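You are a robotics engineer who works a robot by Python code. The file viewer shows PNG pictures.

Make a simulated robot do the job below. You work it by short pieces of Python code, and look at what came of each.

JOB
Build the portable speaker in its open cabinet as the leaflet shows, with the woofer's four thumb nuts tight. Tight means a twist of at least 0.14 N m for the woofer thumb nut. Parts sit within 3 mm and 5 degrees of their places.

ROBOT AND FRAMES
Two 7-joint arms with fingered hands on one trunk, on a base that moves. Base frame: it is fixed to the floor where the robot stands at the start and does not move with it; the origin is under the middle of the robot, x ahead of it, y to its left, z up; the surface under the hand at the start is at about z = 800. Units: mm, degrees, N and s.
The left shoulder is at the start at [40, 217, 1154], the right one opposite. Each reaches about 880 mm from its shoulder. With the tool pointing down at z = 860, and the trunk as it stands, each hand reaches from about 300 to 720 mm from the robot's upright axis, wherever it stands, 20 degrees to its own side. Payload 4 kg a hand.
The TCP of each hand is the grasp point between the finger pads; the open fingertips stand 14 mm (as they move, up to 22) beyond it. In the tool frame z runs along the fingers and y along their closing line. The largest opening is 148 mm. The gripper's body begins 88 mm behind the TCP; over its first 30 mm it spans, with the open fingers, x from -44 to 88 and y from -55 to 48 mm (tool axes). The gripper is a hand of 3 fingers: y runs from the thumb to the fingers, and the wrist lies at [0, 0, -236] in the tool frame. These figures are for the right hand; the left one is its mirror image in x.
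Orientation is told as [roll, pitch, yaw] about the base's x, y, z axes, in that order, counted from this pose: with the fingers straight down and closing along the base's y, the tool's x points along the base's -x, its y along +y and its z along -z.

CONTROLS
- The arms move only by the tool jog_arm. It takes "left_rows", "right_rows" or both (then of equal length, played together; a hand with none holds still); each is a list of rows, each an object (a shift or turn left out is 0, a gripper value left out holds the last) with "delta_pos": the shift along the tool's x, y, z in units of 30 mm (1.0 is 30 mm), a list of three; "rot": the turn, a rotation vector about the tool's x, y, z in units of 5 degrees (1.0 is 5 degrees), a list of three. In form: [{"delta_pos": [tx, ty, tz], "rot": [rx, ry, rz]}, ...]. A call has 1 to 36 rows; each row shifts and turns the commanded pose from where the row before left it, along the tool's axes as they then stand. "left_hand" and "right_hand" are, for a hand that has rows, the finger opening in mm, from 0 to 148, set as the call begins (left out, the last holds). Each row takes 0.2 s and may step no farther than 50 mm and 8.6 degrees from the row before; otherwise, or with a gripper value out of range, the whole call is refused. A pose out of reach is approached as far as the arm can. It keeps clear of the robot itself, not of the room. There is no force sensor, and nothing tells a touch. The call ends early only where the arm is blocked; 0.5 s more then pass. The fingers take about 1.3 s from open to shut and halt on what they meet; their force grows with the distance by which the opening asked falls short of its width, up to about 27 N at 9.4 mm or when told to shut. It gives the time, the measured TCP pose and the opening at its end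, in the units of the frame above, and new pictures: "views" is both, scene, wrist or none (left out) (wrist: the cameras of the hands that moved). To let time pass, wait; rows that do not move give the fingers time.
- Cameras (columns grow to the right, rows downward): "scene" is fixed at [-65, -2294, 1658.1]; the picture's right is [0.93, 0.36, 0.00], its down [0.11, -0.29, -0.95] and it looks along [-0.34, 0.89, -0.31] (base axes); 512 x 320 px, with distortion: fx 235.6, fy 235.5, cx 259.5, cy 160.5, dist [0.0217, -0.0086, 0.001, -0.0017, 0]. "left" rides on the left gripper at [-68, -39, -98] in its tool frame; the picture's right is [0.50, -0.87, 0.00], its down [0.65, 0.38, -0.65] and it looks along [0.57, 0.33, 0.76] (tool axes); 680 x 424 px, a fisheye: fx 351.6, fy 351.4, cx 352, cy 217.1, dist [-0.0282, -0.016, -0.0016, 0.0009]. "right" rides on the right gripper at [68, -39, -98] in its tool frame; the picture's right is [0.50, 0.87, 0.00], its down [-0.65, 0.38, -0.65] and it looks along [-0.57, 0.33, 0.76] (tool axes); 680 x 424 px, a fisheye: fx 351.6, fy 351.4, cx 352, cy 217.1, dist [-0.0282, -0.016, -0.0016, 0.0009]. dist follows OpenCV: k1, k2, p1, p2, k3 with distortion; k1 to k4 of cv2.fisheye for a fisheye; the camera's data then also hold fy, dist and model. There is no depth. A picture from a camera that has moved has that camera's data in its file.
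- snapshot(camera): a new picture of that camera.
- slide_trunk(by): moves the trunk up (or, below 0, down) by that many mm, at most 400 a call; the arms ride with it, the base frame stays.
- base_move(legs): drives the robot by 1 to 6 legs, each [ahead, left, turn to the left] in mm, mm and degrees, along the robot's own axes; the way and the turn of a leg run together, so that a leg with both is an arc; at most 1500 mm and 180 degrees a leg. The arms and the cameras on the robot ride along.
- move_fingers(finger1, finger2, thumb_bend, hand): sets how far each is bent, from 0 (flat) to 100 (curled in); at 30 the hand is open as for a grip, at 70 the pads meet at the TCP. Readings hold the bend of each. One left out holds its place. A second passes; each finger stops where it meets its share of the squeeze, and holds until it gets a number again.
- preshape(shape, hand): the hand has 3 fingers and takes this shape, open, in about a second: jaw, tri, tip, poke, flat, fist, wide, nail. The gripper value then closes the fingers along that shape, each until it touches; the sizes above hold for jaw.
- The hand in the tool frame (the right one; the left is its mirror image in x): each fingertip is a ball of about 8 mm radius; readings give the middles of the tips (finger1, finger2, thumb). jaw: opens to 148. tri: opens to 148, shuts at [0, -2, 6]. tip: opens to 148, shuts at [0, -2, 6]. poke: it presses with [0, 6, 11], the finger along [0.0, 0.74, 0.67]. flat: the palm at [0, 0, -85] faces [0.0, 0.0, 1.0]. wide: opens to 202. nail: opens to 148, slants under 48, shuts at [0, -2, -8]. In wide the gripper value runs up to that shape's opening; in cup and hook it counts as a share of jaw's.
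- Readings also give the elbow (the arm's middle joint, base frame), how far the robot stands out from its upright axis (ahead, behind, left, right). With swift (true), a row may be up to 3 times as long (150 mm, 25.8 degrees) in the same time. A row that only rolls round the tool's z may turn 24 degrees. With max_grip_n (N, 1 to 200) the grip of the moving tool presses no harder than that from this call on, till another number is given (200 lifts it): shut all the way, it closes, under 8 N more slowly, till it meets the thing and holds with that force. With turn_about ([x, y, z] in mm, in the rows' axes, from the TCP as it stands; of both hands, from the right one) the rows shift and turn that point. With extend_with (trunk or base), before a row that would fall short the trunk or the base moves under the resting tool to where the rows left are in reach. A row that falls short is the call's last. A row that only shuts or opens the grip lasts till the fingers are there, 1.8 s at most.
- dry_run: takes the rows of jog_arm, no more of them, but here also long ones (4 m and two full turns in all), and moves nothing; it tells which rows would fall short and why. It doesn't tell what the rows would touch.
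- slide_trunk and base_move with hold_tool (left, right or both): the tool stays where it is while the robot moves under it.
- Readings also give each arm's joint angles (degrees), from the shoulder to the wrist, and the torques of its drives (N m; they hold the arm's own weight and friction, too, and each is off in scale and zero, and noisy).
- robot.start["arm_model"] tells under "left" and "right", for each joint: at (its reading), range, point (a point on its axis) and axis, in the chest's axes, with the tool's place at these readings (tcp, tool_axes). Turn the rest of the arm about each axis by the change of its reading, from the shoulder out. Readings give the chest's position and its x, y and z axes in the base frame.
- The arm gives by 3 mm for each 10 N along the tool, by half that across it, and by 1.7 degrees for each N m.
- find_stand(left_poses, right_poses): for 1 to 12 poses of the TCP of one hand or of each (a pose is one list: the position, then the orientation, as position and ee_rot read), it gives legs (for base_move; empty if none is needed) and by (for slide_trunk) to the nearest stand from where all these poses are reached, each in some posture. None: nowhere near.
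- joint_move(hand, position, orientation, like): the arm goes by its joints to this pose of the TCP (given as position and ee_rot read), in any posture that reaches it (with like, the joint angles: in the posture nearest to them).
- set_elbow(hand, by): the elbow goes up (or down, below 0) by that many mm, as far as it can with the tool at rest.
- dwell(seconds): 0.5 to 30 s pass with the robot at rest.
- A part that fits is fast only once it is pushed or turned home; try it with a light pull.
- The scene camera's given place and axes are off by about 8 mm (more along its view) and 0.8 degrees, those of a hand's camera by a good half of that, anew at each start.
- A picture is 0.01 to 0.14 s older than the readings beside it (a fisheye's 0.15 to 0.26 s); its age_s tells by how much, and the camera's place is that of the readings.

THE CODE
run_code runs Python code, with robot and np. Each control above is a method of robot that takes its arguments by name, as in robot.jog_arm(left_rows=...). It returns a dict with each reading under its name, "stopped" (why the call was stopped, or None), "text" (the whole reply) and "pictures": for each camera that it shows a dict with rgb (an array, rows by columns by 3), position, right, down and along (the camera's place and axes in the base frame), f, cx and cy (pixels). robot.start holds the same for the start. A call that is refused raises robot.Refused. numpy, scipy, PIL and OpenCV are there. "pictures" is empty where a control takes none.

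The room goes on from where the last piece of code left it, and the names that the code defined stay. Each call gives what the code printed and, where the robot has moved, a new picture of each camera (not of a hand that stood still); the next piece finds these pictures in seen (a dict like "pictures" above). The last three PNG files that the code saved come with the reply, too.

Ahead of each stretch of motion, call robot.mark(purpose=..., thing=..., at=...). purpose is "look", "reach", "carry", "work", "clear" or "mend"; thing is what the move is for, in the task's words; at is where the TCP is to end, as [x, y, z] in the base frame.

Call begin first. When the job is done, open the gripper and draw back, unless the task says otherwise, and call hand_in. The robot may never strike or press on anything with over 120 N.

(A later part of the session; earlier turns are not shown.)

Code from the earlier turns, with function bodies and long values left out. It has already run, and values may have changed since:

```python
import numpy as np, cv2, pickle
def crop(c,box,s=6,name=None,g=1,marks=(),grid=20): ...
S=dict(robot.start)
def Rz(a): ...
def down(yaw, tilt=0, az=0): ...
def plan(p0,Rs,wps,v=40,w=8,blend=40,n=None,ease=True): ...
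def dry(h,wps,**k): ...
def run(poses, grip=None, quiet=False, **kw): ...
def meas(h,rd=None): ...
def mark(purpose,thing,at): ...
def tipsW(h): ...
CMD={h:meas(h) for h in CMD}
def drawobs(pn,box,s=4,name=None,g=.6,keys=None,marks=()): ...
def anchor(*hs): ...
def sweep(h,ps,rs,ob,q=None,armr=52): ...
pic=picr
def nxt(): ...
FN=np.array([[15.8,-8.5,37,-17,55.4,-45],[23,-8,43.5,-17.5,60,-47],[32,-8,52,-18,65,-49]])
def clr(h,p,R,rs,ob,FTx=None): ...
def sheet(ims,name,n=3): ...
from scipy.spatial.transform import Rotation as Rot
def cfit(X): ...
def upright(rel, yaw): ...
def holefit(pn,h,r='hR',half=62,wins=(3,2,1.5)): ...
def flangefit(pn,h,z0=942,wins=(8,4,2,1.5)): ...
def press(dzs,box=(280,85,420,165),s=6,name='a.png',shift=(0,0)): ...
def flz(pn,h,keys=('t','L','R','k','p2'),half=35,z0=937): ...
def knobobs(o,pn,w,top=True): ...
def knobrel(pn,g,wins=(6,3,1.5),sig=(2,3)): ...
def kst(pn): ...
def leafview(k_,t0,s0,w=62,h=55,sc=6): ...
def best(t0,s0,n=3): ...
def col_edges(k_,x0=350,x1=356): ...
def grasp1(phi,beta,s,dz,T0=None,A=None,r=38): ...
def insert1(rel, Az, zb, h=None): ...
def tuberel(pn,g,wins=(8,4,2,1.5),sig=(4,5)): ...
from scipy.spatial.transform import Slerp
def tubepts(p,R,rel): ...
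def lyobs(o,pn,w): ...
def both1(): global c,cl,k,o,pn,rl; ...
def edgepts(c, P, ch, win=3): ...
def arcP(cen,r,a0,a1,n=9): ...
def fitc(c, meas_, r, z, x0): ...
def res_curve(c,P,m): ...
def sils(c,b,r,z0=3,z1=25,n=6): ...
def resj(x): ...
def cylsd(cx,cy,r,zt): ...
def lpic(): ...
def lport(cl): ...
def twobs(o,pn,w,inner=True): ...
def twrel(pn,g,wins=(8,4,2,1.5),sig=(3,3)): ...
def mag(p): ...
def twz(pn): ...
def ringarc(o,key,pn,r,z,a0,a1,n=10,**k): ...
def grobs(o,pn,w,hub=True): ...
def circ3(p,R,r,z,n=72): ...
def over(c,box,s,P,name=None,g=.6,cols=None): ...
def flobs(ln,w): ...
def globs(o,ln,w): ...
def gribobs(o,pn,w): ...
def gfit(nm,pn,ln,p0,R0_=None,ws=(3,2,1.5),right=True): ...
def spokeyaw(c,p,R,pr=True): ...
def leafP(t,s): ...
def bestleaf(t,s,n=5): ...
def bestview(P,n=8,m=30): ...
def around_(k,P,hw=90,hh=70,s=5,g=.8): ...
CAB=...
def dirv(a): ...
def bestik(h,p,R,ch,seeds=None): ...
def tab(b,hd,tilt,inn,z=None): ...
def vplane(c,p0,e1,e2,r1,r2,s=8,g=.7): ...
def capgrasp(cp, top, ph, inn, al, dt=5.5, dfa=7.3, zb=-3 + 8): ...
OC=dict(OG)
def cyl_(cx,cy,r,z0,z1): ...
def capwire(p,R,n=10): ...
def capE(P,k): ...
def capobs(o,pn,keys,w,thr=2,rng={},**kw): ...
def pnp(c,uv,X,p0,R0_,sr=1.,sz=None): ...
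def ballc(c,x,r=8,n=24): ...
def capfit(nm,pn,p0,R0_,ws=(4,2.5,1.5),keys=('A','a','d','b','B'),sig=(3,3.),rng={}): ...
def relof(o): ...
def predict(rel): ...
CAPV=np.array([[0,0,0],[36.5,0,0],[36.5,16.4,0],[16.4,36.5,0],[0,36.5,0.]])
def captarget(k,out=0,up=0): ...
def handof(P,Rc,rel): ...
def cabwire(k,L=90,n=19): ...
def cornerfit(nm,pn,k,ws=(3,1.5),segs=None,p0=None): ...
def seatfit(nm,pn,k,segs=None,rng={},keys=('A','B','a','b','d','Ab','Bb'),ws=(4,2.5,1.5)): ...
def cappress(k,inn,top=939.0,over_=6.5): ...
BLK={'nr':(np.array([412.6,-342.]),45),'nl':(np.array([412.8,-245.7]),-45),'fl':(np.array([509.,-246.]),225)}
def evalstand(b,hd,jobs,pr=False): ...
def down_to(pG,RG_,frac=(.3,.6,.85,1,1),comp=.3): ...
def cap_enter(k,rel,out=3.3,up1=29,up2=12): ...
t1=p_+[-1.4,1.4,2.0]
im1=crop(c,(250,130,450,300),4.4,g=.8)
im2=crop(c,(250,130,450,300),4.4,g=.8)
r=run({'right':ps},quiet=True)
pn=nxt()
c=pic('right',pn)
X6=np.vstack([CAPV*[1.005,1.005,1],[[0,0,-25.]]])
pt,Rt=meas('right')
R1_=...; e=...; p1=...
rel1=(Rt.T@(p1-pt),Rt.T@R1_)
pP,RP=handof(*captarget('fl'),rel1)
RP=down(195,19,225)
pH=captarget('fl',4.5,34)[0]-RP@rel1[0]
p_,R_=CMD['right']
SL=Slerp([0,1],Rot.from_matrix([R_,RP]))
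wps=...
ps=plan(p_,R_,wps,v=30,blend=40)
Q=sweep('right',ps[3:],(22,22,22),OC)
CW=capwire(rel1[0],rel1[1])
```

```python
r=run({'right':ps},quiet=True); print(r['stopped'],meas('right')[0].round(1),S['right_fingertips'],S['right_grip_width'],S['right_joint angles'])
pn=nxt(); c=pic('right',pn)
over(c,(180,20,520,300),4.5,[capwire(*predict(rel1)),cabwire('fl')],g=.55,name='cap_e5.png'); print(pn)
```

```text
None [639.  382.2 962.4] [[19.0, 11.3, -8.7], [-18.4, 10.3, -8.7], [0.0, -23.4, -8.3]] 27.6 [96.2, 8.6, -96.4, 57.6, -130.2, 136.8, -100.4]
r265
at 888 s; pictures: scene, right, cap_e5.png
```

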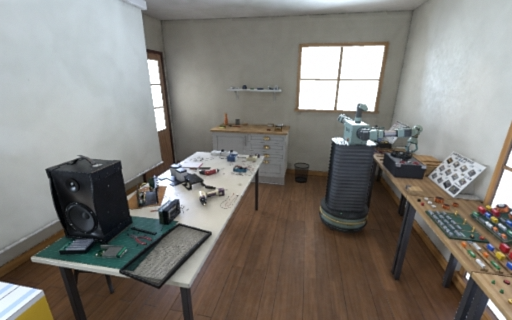

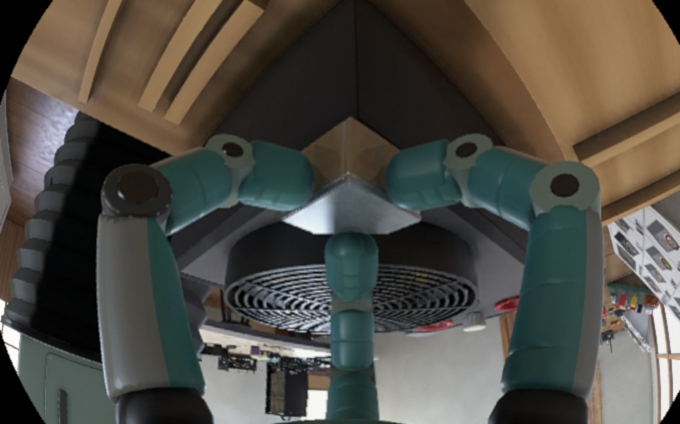

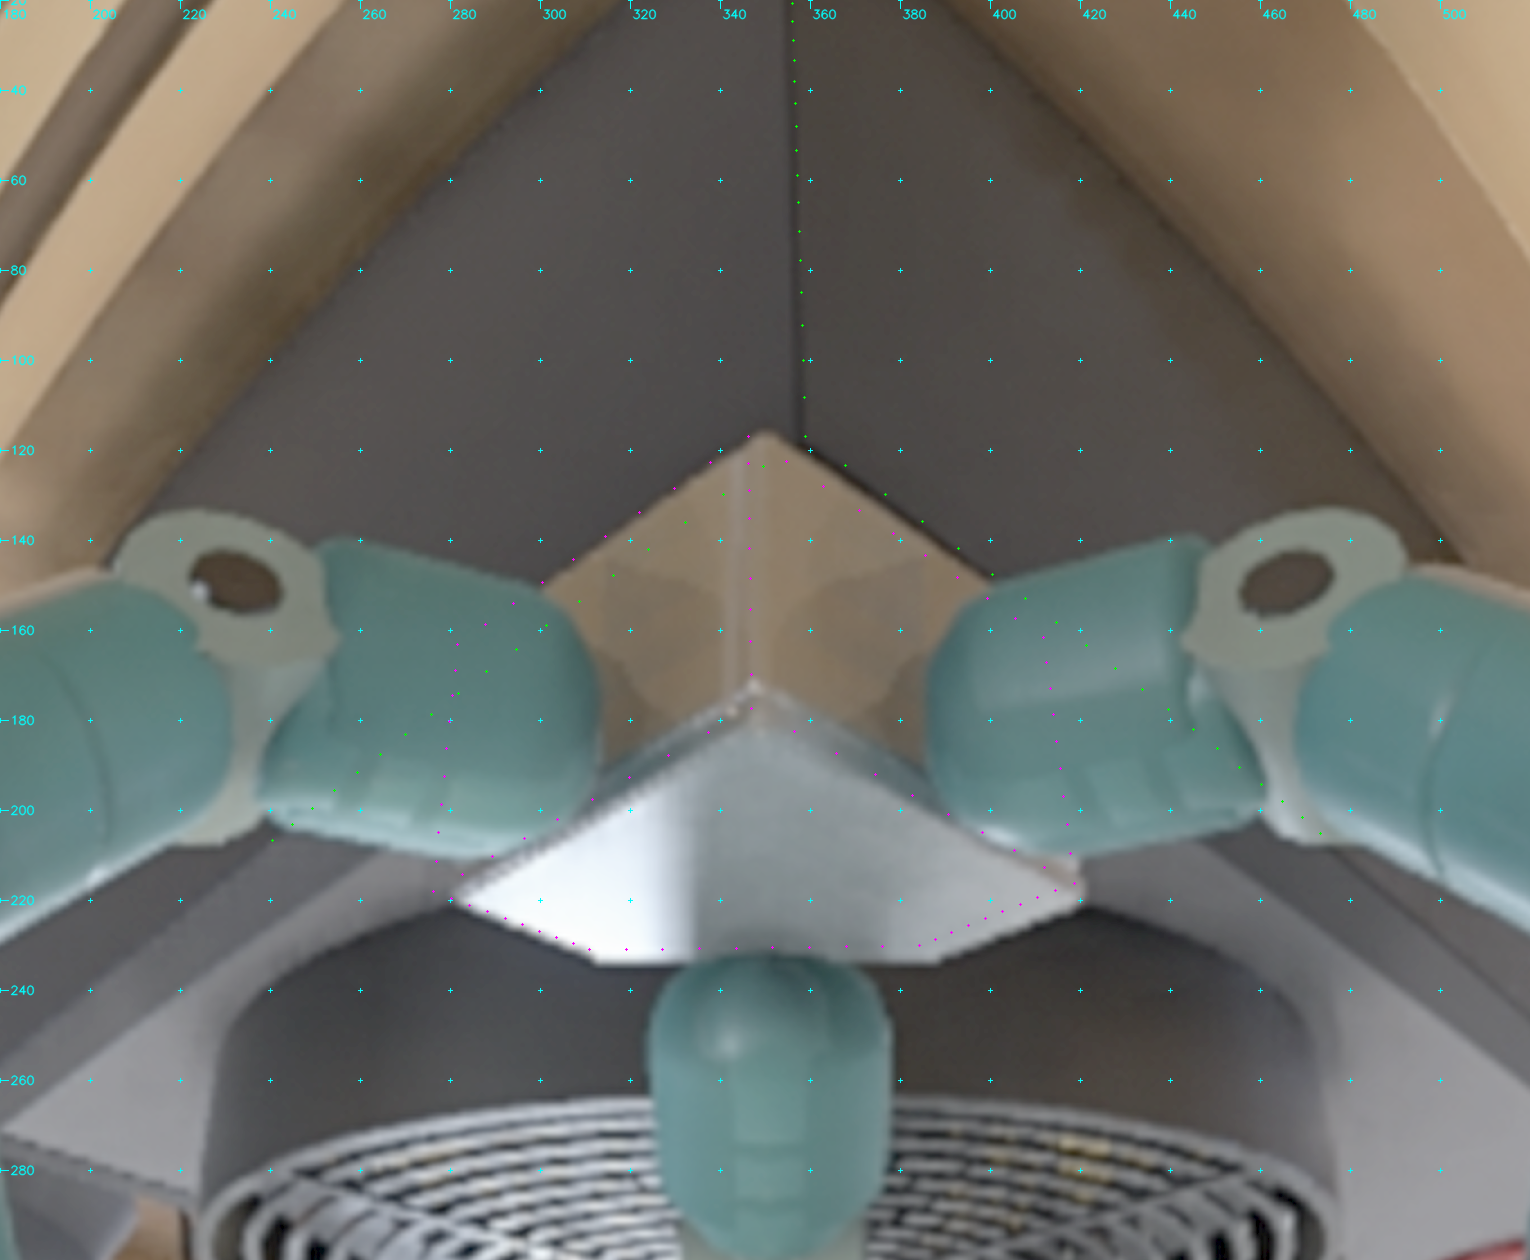

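```python
pt,Rt=meas('right'); p0,Rr0=predict(rel1)
p1,R1_,e=pnp(c,np.array([[348.5,180],[279,220],[313,234.2],[387,233.8],[422.5,218.5],[350,115]]),X6,p0,Rr0,10); print(p1.round(1),np.degrees(R1_[:2,2]).round(1),np.degrees(np.arctan2(R1_[1,0],R1_[0,0])).round(1),e)
rel2=(Rt.T@(p1-pt),Rt.T@R1_); print(rel2[0].round(1),'balls',((tipsW('right')-p1)@R1_).round(1))
ok=cornerfit('kfl',pn,'fl',ws=(4,2.5,1.5),segs=dict(x=((100,0,0),(150,0,0)),y=((0,3,0),(0,20,0)),y2=((0,100,0),(0,170,0)),z=((0,0,-4),(0,0,-120)),xb=((5,0,-133),(130,0,-133)),yb=((0,5,-133),(0,130,-133)))); print(ok.pose()[0])
drawobs(pn,(140,0,560,300),3.6,'cap_e6.png',keys=lambda k:k[0].startswith('kfl:'),g=.55)
```

```text
[655.3 398.7 972.6] [-2.3 -1.9] 179.9 0.759780751174037
[ 16.1  -9.4 -17.2] balls [[-6.4 21.1 -5. ]
 [28.3 28.2  7. ]
 [21.2 -7.3 -5.6]]
kfl_rx=-0.1(0.1) kfl_ry=-0.0(0.1) kfl_rz=0.0(0.1) kfl_x=649.4(0.4) kfl_y=389.2(0.5) kfl_z=936.2(0.6)

rms 0.21 bad: []
[649.3621837  389.19852398 936.23976074]
at 888 s; pictures: cap_e6.png
```

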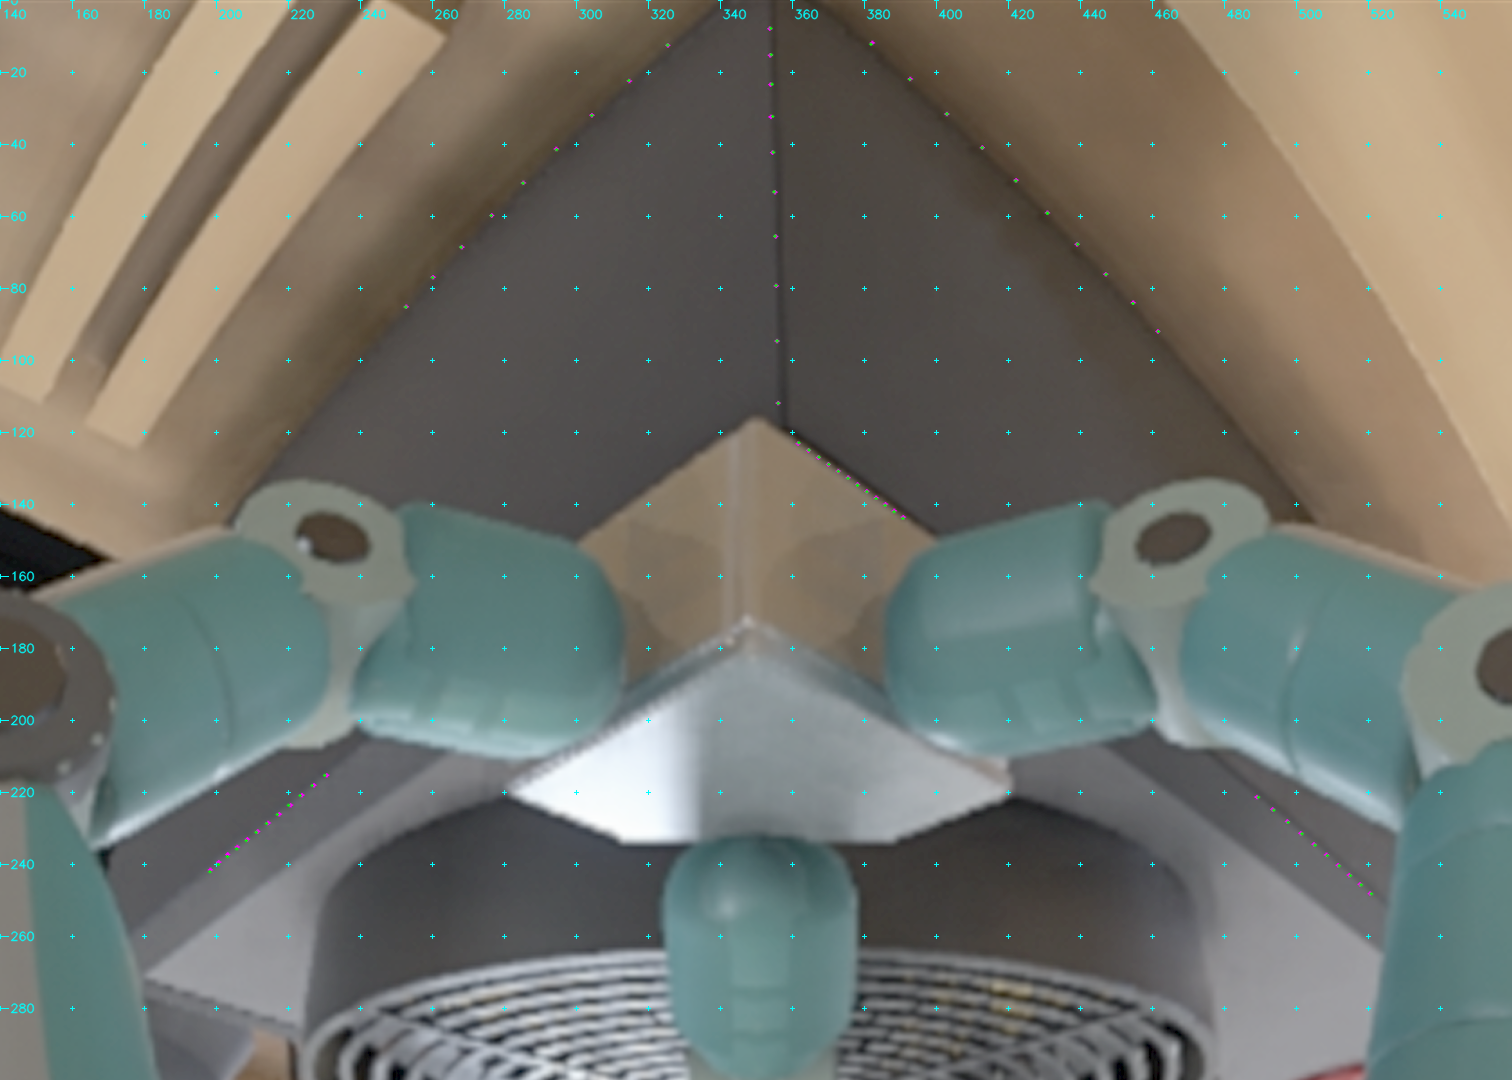

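```python
CAB['fl']=(np.array([649.4,389.0]),225)
rel2=(rel2[0]*.6+rel1[0]*.4,rel2[1])
pP,RP=handof(*captarget('fl'),rel2); print([x for x in clr('right',pP,RP,(22,21,23.5),OC,FN)][:3])
cap_enter('fl',rel2,up2=13)
pn=nxt(); c=pic('right',pn)
over(c,(200,60,500,300),5,[capwire(*predict(rel2)),cabwire('fl')+[0,0,1]],g=.55,name='cap_e7.png'); print(pn)
```

```text
[(1.3, 'cab', 'f10'), (8.3, 'grille', 'f21'), (34.7, 'rtop', 'f10')]
tilt 22.1
None [640.1 377.1 944.3] [639.8 378.9 942.5] [[19.0, 11.3, -8.7], [-18.4, 10.3, -8.7], [0.0, -23.4, -8.3]] 27.6
r266
at 889 s; pictures: scene, right, cap_e7.png
```

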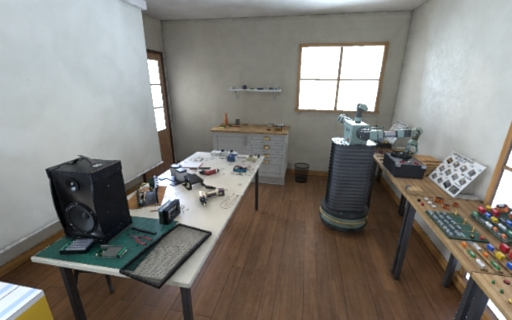

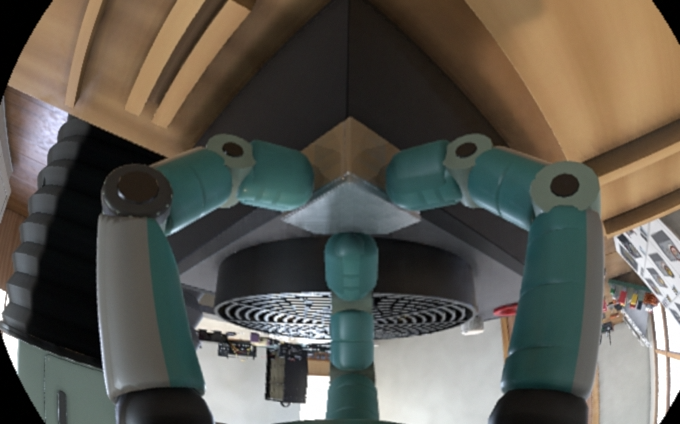

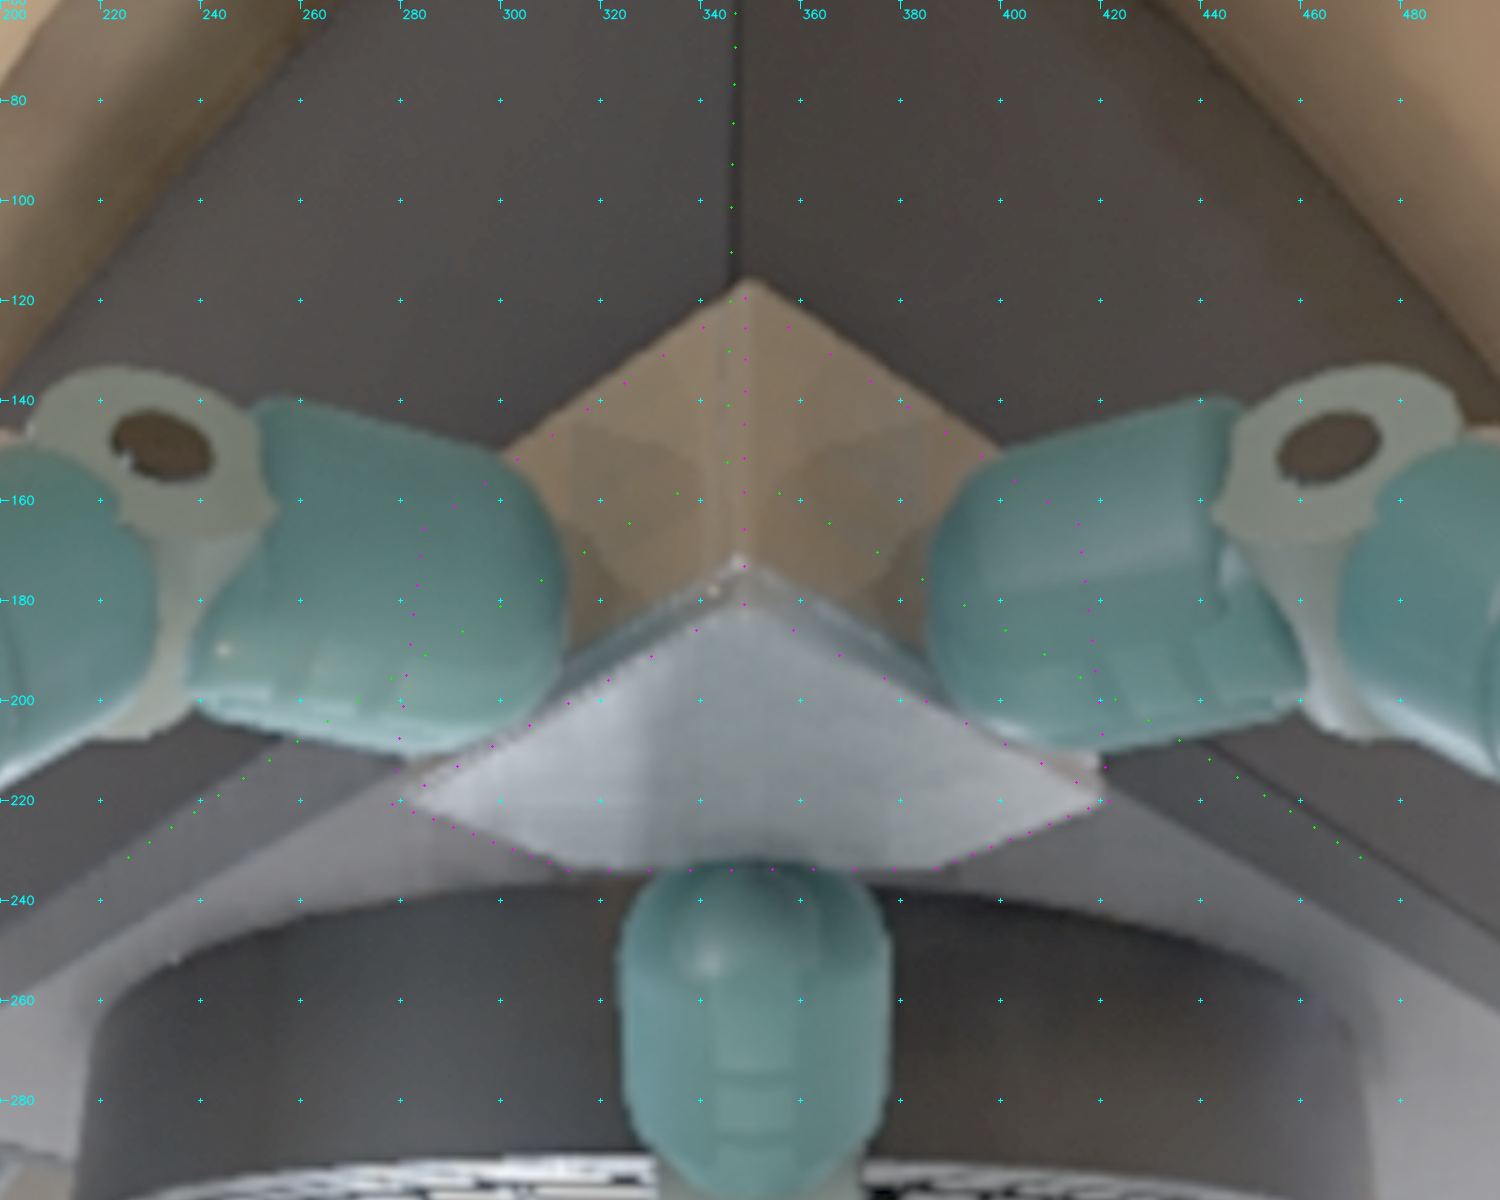

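```python
pc,Rc=predict(rel2); goal=np.array([651.9,391.5,937.6]); sh=goal-pc; p_,R_=CMD['right']; m=meas('right')[0]; print(pc.round(1),sh.round(1),(m-p_).round(1))
t1=p_+sh+(m-p_)*[.3,.3,0]
ps=[(p_+(t1-p_)*[a_,a_,b_],R_) for a_,b_ in ((.4,.25),(.75,.55),(1,.8),(1,1.03),(1,1.03))]
r=run({'right':ps},quiet=True); print(r['stopped'],meas('right')[0].round(1),(m+sh).round(1),S['right_fingertips'],S['right_grip_width'],tipsW('right').round(1))
pn=nxt(); c=pic('right',pn)
over(c,(220,80,480,300),5.5,[capwire(*captarget('fl',-.3)),cabwire('fl')],g=.55,name='cap_e8.png'); print(pn)
```

```text
[656.2 393.9 952.7] [ -4.3  -2.4 -15.1] [ 0.2 -1.8  1.8]
None [637.  376.9 931.6] [635.8 374.8 929.2] [[19.7, 11.4, -7.6], [-18.4, 10.3, -8.7], [0.1, -23.6, -8.4]] 28.7 [[660.4 372.5 934.4]
 [625.3 365.5 947.5]
 [632.6 401.4 935.1]]
r267
at 890 s; pictures: scene, right, cap_e8.png
```

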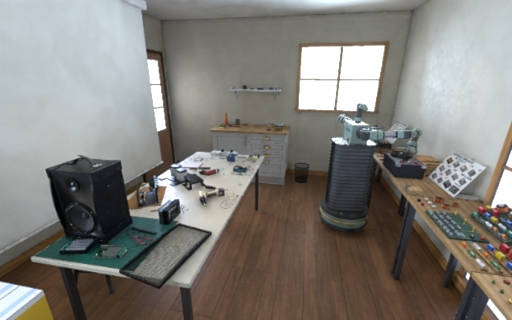

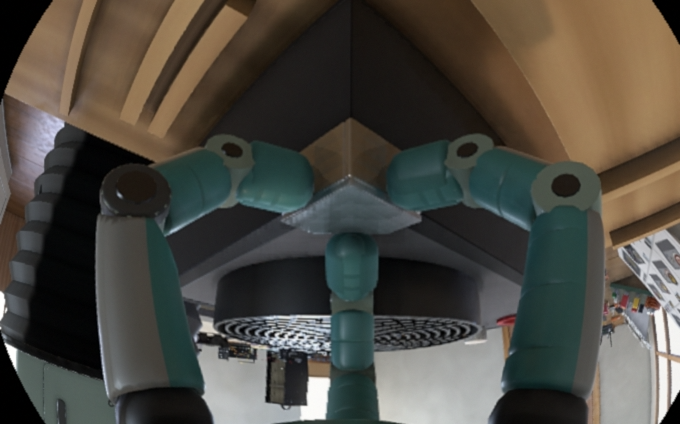

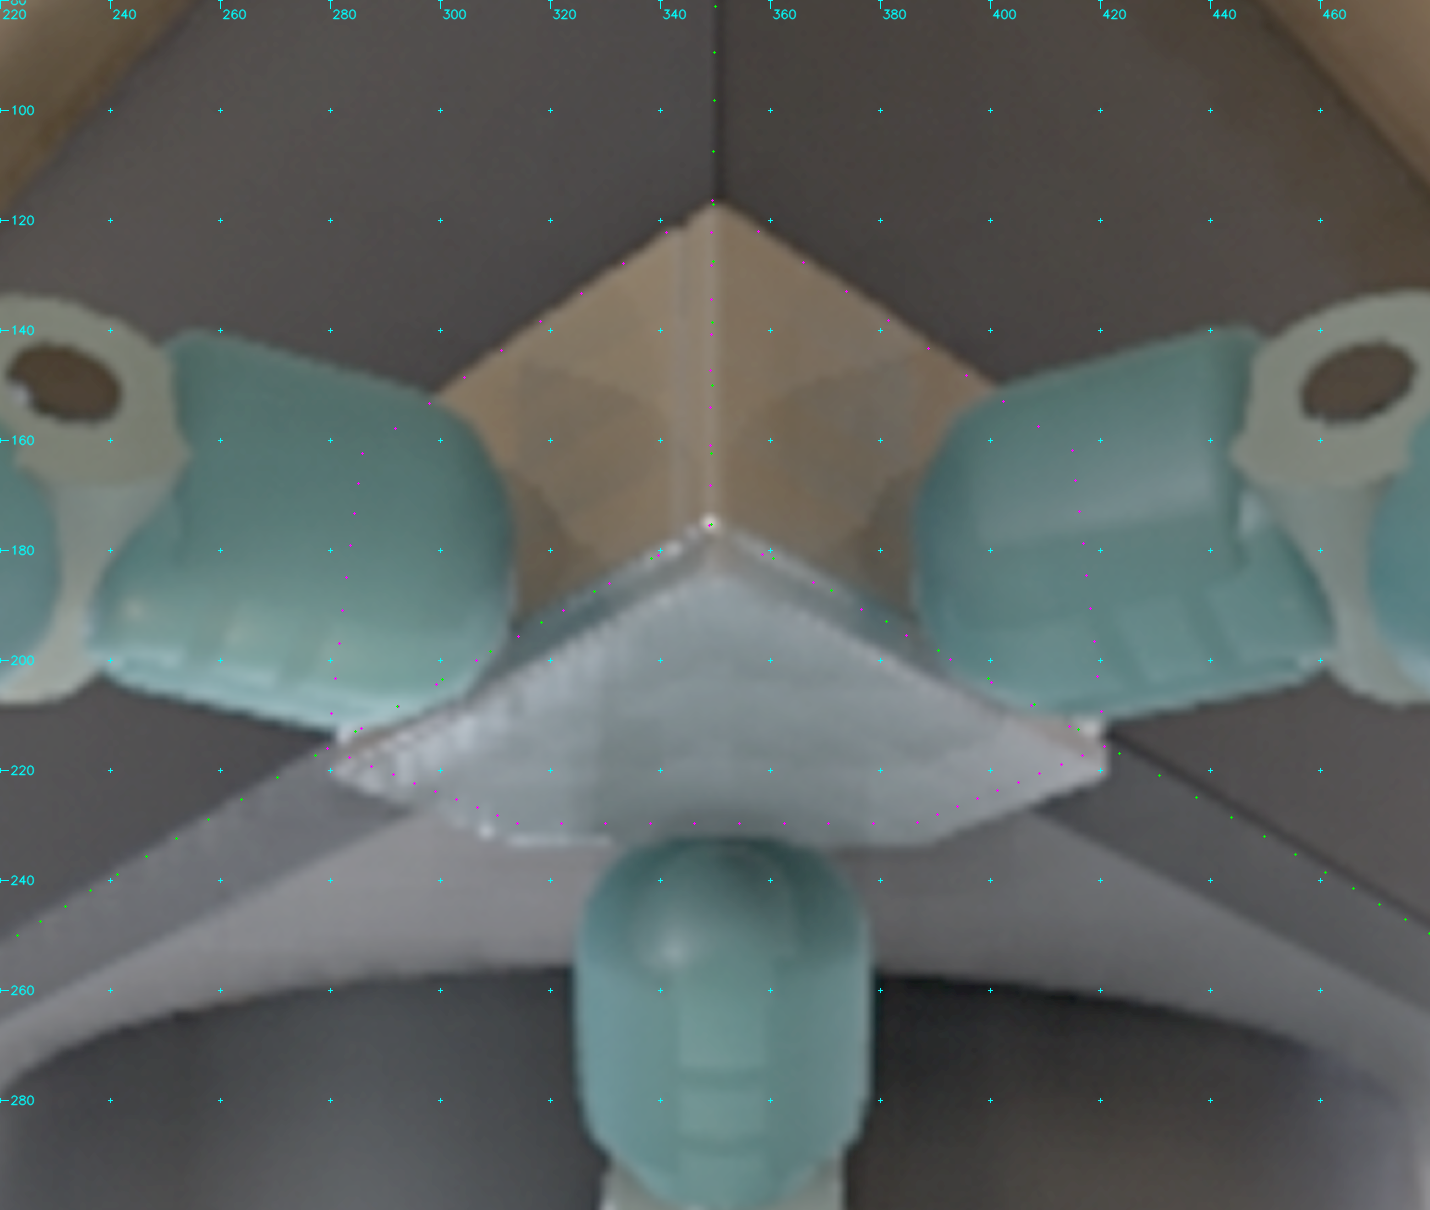

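```python
p_,R_=CMD['right']; t1=p_+[.6,.6,-3.6]
r=run({'right':[(p_+(t1-p_)*.5,R_),(t1,R_),(t1,R_)]},quiet=True); print(r['stopped'],meas('right')[0].round(1),S['right_fingertips'],S['right_grip_width'])
pn=nxt(); c=pic('right',pn); im1=over(c,(250,100,450,280),4.4,[capwire(*captarget('fl',-.3)),cabwire('fl')],g=.55)
mark('clear','corner cap',[637,376,934])
r=run({'right':[(t1,R_),(t1+[0,0,.7],R_),(t1+[0,0,1.5],R_)]},{'right':37},quiet=True,max_grip_n=200); print(r['stopped'],meas('right')[0].round(1),S['right_fingertips'],S['right_grip_width'])
pn=nxt(); c=pic('right',pn)
sheet([im1,over(c,(250,100,450,280),4.4,[capwire(*captarget('fl',-.3)),cabwire('fl')],g=.55)],'cap_e9.png',2); print(pn)
```

```text
None [638.9 377.1 929.5] [[19.8, 11.6, -9.0], [-18.4, 10.3, -8.7], [0.1, -23.6, -8.4]] 28.8
None [637.8 377.1 927.2] [[23.2, 13.3, -8.0], [-21.0, 12.0, -9.0], [-0.1, -26.7, -9.2]] 35.9
r269
at 893 s; pictures: scene, right, cap_e9.png
```

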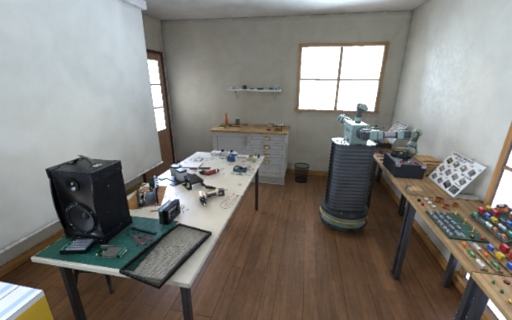

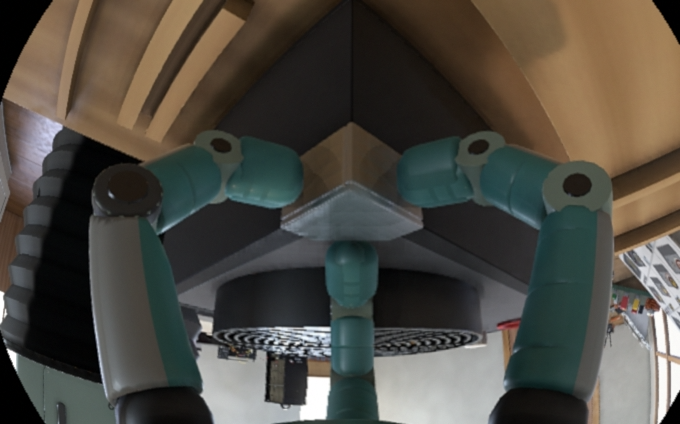

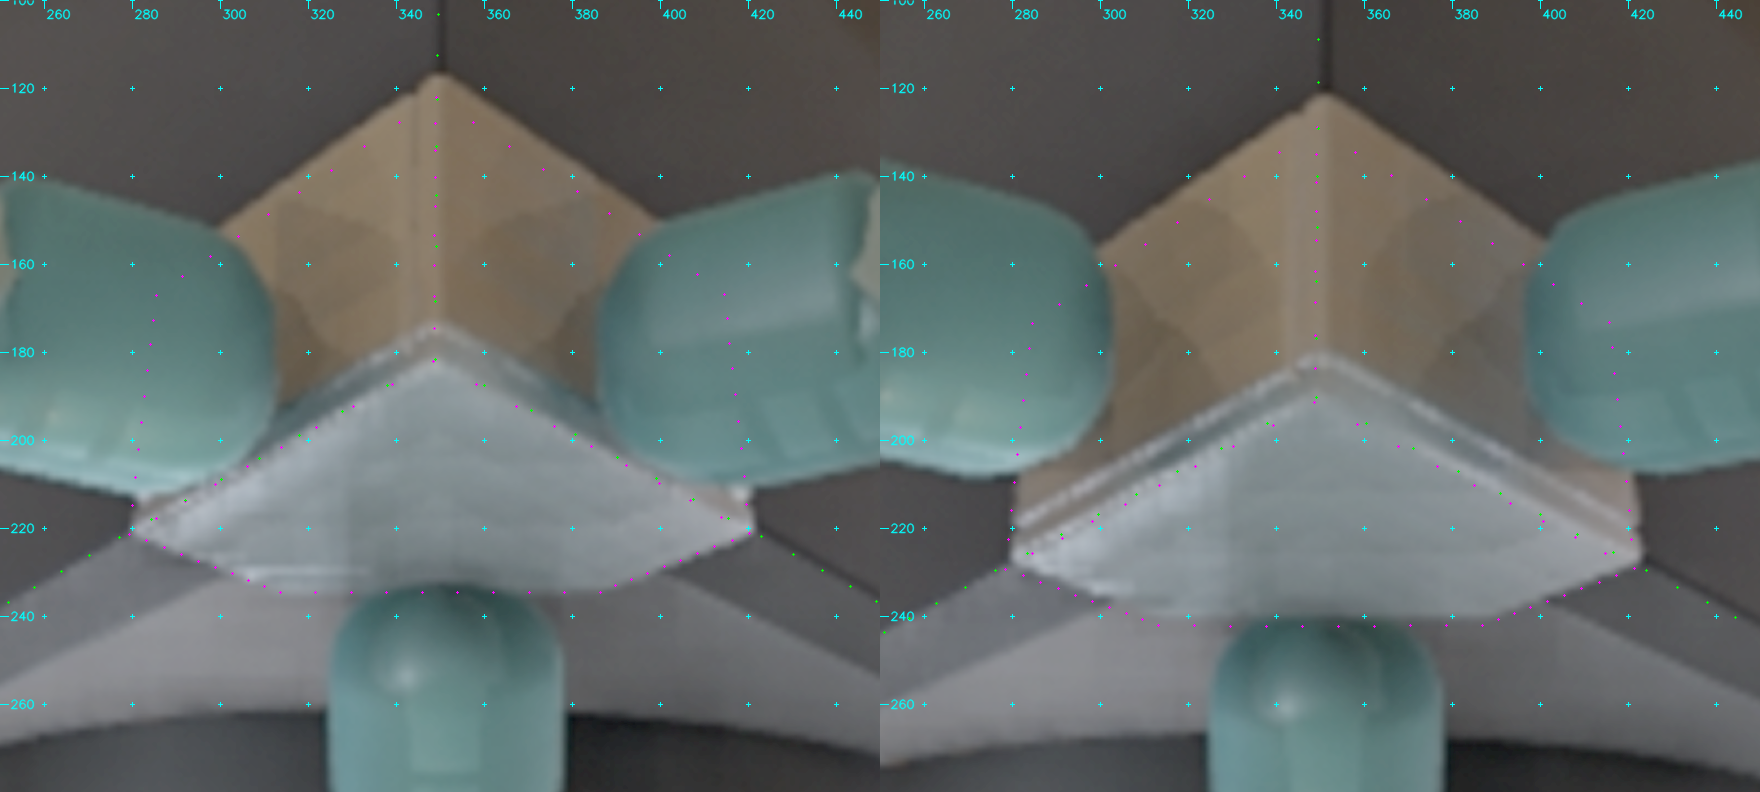

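```python
def cappress(k,inn,top=937.3,over_=8):
    cp,ph=CAB[k]; d=dirv(ph); p_,R_=CMD['right']; i={'f1':0,'f2':1,'th':2}[inn]
    b=tipsW('right')[i]; tgt=np.array([*cp,top+11.2])+19*d
    sh=tgt-b; print('ball',b.round(1),'shift',sh.round(1))
    up=sh[2]+6
    P=[p_+[0,0,up*.35]+1.2*d,p_+[0,0,up*.8]+1.2*d,p_+[0,0,up]+sh*[.2,.2,0],p_+[0,0,up]+sh*[.85,.85,0],p_+sh+[0,0,1.5],p_+sh+[0,0,-over_*.5]+d*.7,p_+sh+[0,0,-over_]+d*1.5,p_+sh+[0,0,-over_]+d*1.5]
    mark('work','corner cap',P[-1])
    r=run({'right':[(p,R_) for p in P]},quiet=True); print(r['stopped'],meas('right')[0].round(1),P[-1].round(1),S['right_fingertips'],tipsW('right')[i].round(1))
cappress('fl','f2')
pn=nxt(); c=pic('right',pn)
over(c,(230,120,470,320),5.5,[capwire(*captarget('fl',-.3)),cabwire('fl')],g=.55,name='cap_e10.png'); print(pn)
```

```text
ball [624.3 363.6 944.6] shift [11.6 11.9  3.9]
None [645.6 389.5 927.3] [646.8 387.5 920.8] [[23.2, 13.3, -8.0], [-23.0, 14.0, -9.4], [-0.1, -26.7, -9.2]] [631.  373.8 946.1]
r270
at 894 s; pictures: scene, right, cap_e10.png
```

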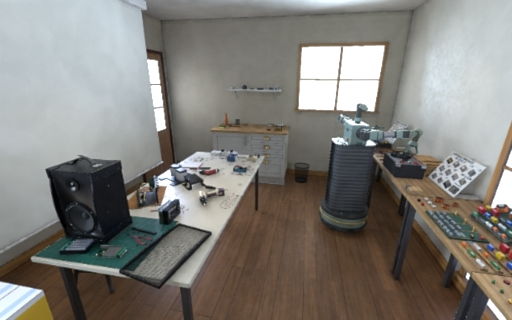

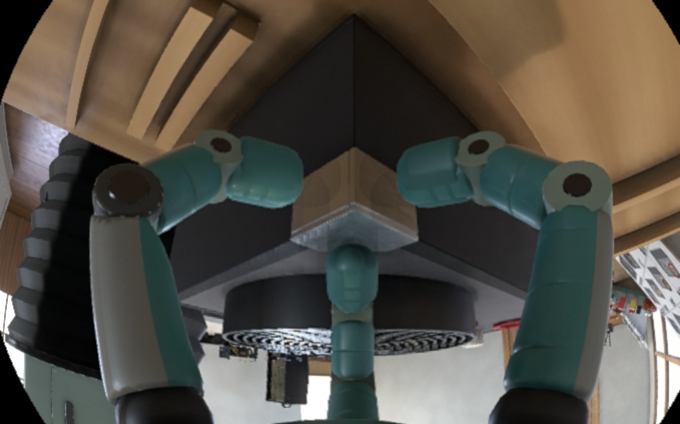

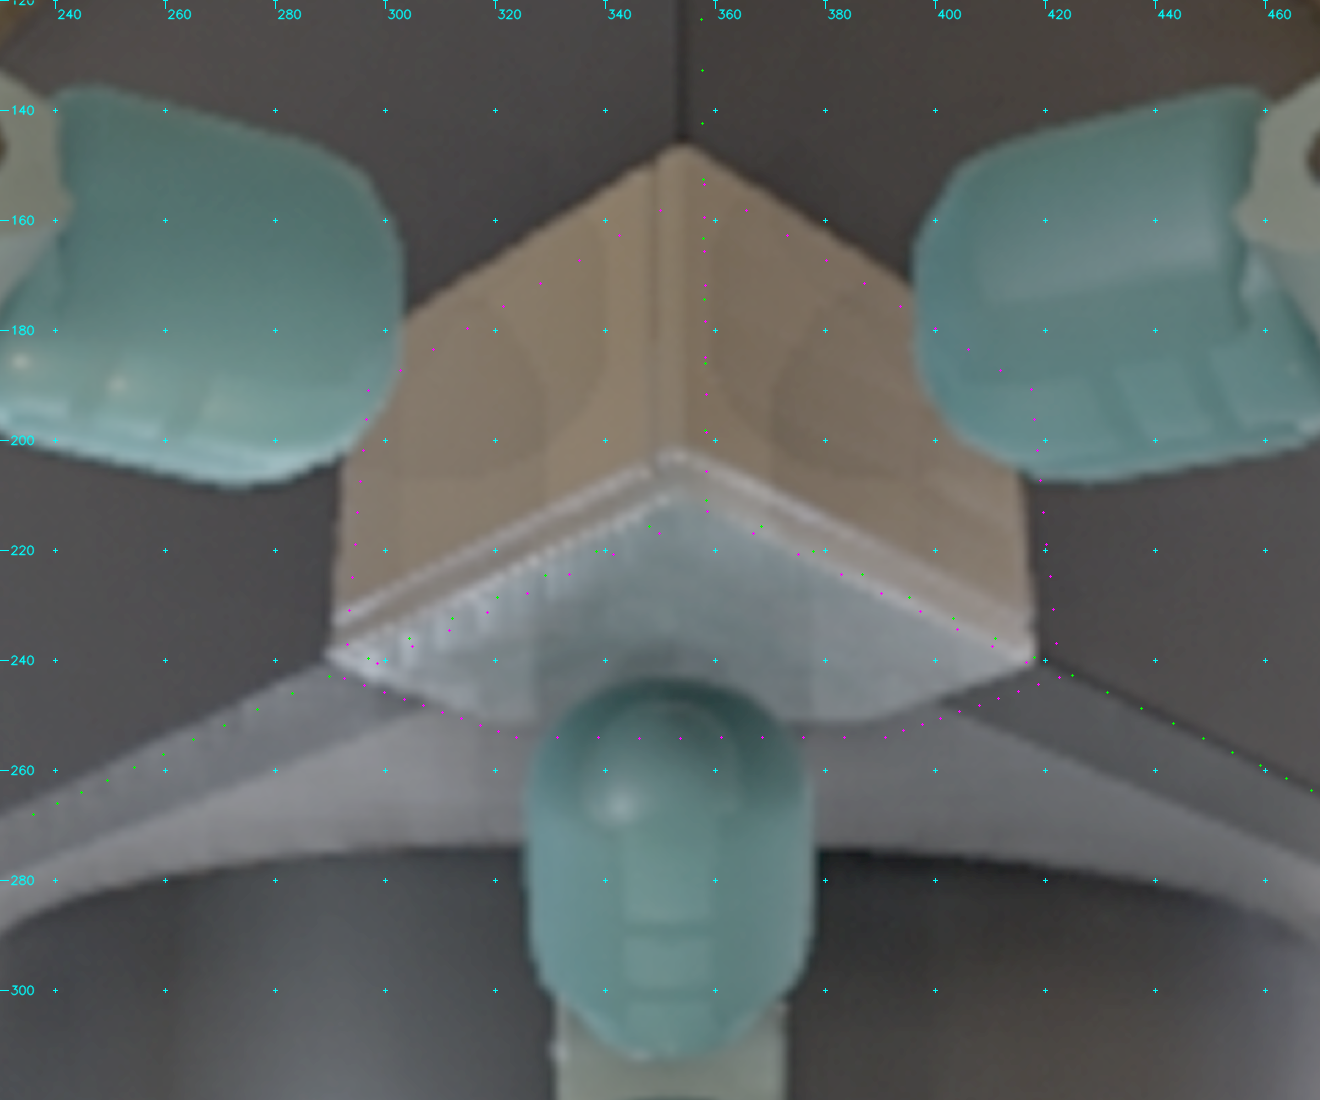

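```python
p_,R_=CMD['right']
mark('clear','corner cap',[647,390,955])
r=run({'right':[(p_+[-.3,.3,6],R_),(p_+[-.3,.3,15],R_),(p_+[1,1,34],R_)]},quiet=True); print(meas('right')[0].round(1))
pn=nxt(); c=pic('right',pn); kS3=pn
over(c,(200,60,500,320),4.5,[capwire(*captarget('fl',-.3)),cabwire('fl')],g=.55,name='cap_e11.png'); print(pn)
OC['cap_fl']=cyl_(635,374,26,910,938.5)
BLK['nl']=(np.array([411.8,-246.5]),-45)
anchor('right'); p_,R_=CMD['right']
for inn in('f1','th'):
    pG,RG_,rho=capgrasp(BLK['nl'][0],837.5,-45,inn,20,dt=3,zb=5.4)
    SL=Slerp([0,1],Rot.from_matrix([R_,RG_]))
    wps=[(np.array([640,375,1005.]),R_),(np.array([570,130,1015.]),SL(.35).as_matrix()),(np.array([480,-90,990.]),SL(.7).as_matrix()),(np.array([430,-250,910.]),RG_),(pG+[0,0,30],RG_)]
    ps=plan(p_,R_,wps,v=42,w=7,blend=40); print(inn,len(ps),pG.round(1))
    Q=sweep('right',ps[1:],(31,31,31),OC); print(Q[::4].round(0))
    d=dry('right',wps,v=42,w=7,blend=40)
    pP,RP,_=capgrasp(CAB['nl'][0]-3.2*2**.5*dirv(-45)[:2],937.8,-45,inn,19,dt=3,zb=7)
    w2=wps+[(pG+[0,0,60],RG_),(np.array([440,-90,990.]),RP),(np.array([430,300,1010.]),RP),(pP+[0,0,35],RP),(pP+[-14,14,0],RP)]
    d=dry('right',w2,v=120,w=25,blend=10)
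```

```text
[648.4 389.1 957.1]
r271
f1 21 [ 427.6 -262.3  827.5]
right ikerr 0 [(14.8, 'block', 'th0'), (37.3, 'grille', 'th0'), (40.6, 'knob', 'th0'), (48.7, 'table', 'th0'), (49.0, 'cap_fl', 'th0')] q end [ 117.1  111.7 -118.5   97.6 -138.9   87.2 -102.5]
[[ 100.    5. -102.   49. -128.  142. -111.]
 [ 102.   36.  -95.   89. -133.  140.  -92.]
 [ 106.   63.  -95.  109. -138.  137.  -91.]
 [ 108.   89.  -96.  115. -146.  130. -101.]
 [ 112.  108. -105.  105. -142.  103. -104.]]
21 rows: every row is in reach
right fingertips at the last pose, as now bent (base frame): [[481.0, -200.0, 873.0], [439.0, -198.0, 858.0], [464.0, -160.0, 860.0]]
15 rows: right hand would fall short: row 11, 12, 13, 14, 15 (row 11: joint 4 at its end (1 is at the shoulder); short by 30.0 mm and 0.0 degrees; another posture of the arm reaches the last pose; with extend_with the robot looks for a place from which the rows are in reach)
right fingertips at the last pose, as now bent (base frame): [[356.0, 440.0, 944.0], [313.0, 443.0, 931.0], [339.0, 481.0, 932.0]]
th 27 [ 427.6 -262.3  827.5]
right ikerr 0 [(14.8, 'block', 'f20'), (37.6, 'grille', 'th0'), (47.7, 'cap_fl', 'th0'), (48.7, 'table', 'f10'), (50.4, 'knob', 'f20')] q end [  92.7  108.2 -105.9   97.6 -128.1   73.7   26.6]
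[[ 100.    5. -102.   49. -128.  142. -111.]
 [  98.   32.  -89.   82. -134.  144.  -77.]
 [  95.   54.  -81.   99. -139.  144.  -56.]
 [  88.   75.  -72.  109. -140.  138.  -37.]
 [  84.   93.  -71.  112. -134.  120.  -16.]
 [  87.  105.  -85.  108. -130.   98.    7.]
 [  92.  109. -103.   99. -129.   77.   26.]]
27 rows: every row is in reach
right fingertips at the last pose, as now bent (base frame): [[437.0, -198.0, 858.0], [464.0, -161.0, 858.0], [481.0, -201.0, 873.0]]
16 rows: right hand would fall short: row 12, 13, 14, 15, 16 (row 12: joint 4 at its end (1 is at the shoulder); short by 38.0 mm and 0.0 degrees; another posture of the arm reaches the last pose; with extend_with the robot looks for a place from which the rows are in reach)
right fingertips at the last pose, as now bent (base frame): [[312.0, 443.0, 932.0], [339.0, 479.0, 931.0], [356.0, 440.0, 946.0]]
at 896 s; pictures: scene, right, cap_e11.png
```

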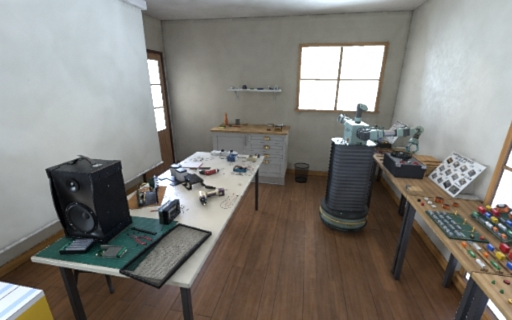

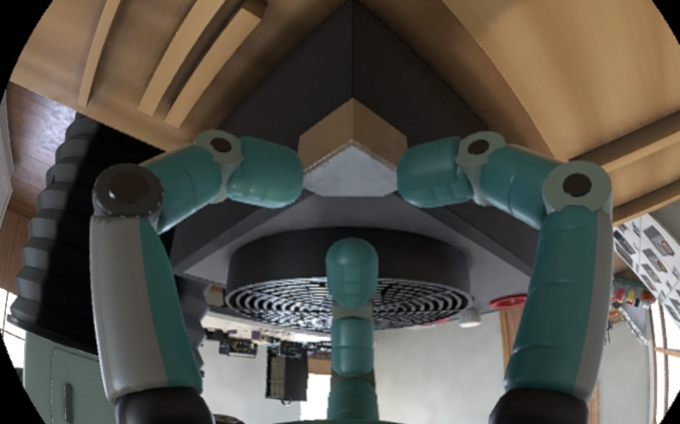

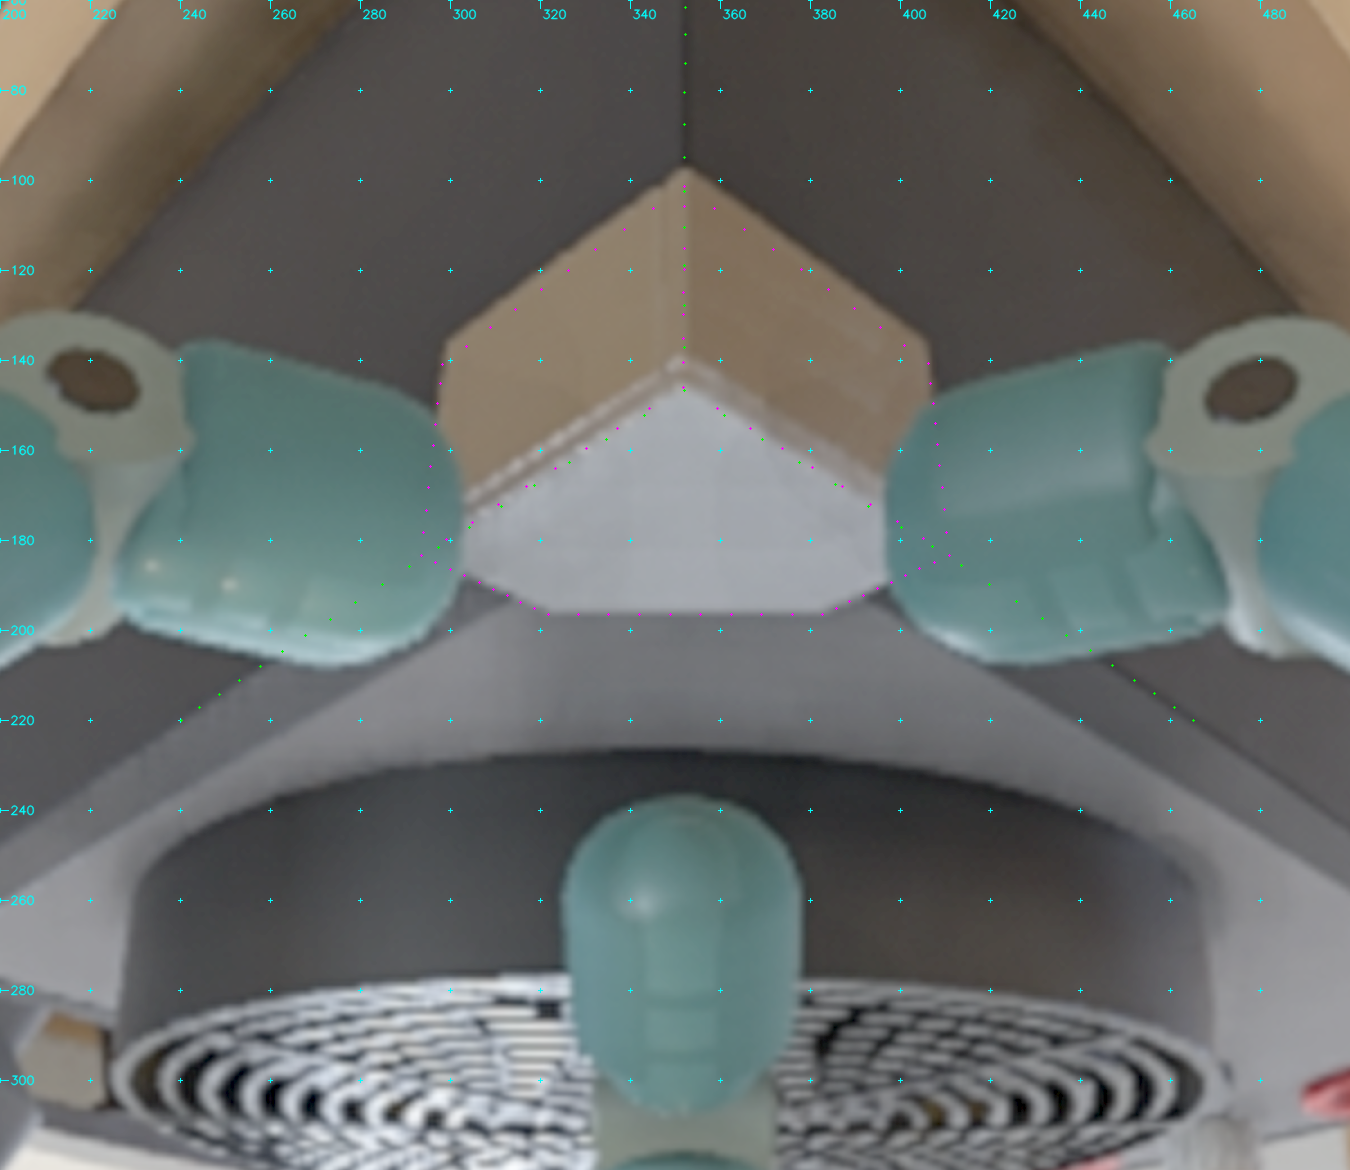

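```python
inn='f1'
pG,RG_,rho=capgrasp(BLK['nl'][0],837.5,-45,inn,20,dt=3,zb=5.4)
SL=Slerp([0,1],Rot.from_matrix([R_,RG_]))
wps=[(np.array([640,375,1005.]),R_),(np.array([570,130,1015.]),SL(.35).as_matrix()),(np.array([480,-90,990.]),SL(.7).as_matrix()),(np.array([430,-250,910.]),RG_),(pG+[0,0,30],RG_)]
pP,RP,_=capgrasp(CAB['nl'][0]-3.2*2**.5*dirv(-45)[:2],937.8,-45,inn,19,dt=3,zb=7)
w2=wps+[(pG+[0,0,60],RG_),(np.array([480,-90,990.]),RP),(np.array([520,130,1015.]),RP),(np.array([490,270,1015.]),RP),(np.array([430,370,1005.]),RP),(pP+[-4,4,35],RP),(pP,RP),(pP+[-14,14,0],RP)]
d=dry('right',w2,v=80,w=25,blend=10)
```

```text
23 rows: every row is in reach
right fingertips at the last pose, as now bent (base frame): [[356.0, 441.0, 945.0], [313.0, 444.0, 931.0], [339.0, 482.0, 932.0]]
at 896 s; pictures: scene
```

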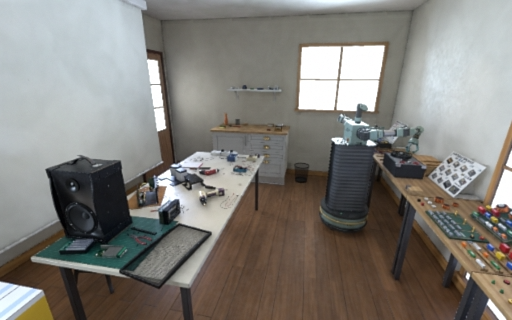

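```python
ps=plan(p_,R_,wps,v=42,w=7,blend=40)
mark('reach','corner cap',pG)
r=run({'right':ps},{'right':46},quiet=True); print(r['stopped'],meas('right')[0].round(1),S['right_joint angles'])
pn=nxt(); c=pic('right',pn)
over(c,(240,90,460,260),6,[capwire(np.array([*BLK['nl'][0],837.5]),Rz(-90))],g=.8,name='cap_f1.png'); print(pn)
```

```text
None [ 427.  -262.1  855.1] [117.3, 112.3, -118.8, 98.3, -139.6, 87.3, -102.1]
r272
at 901 s; pictures: scene, right, cap_f1.png
```

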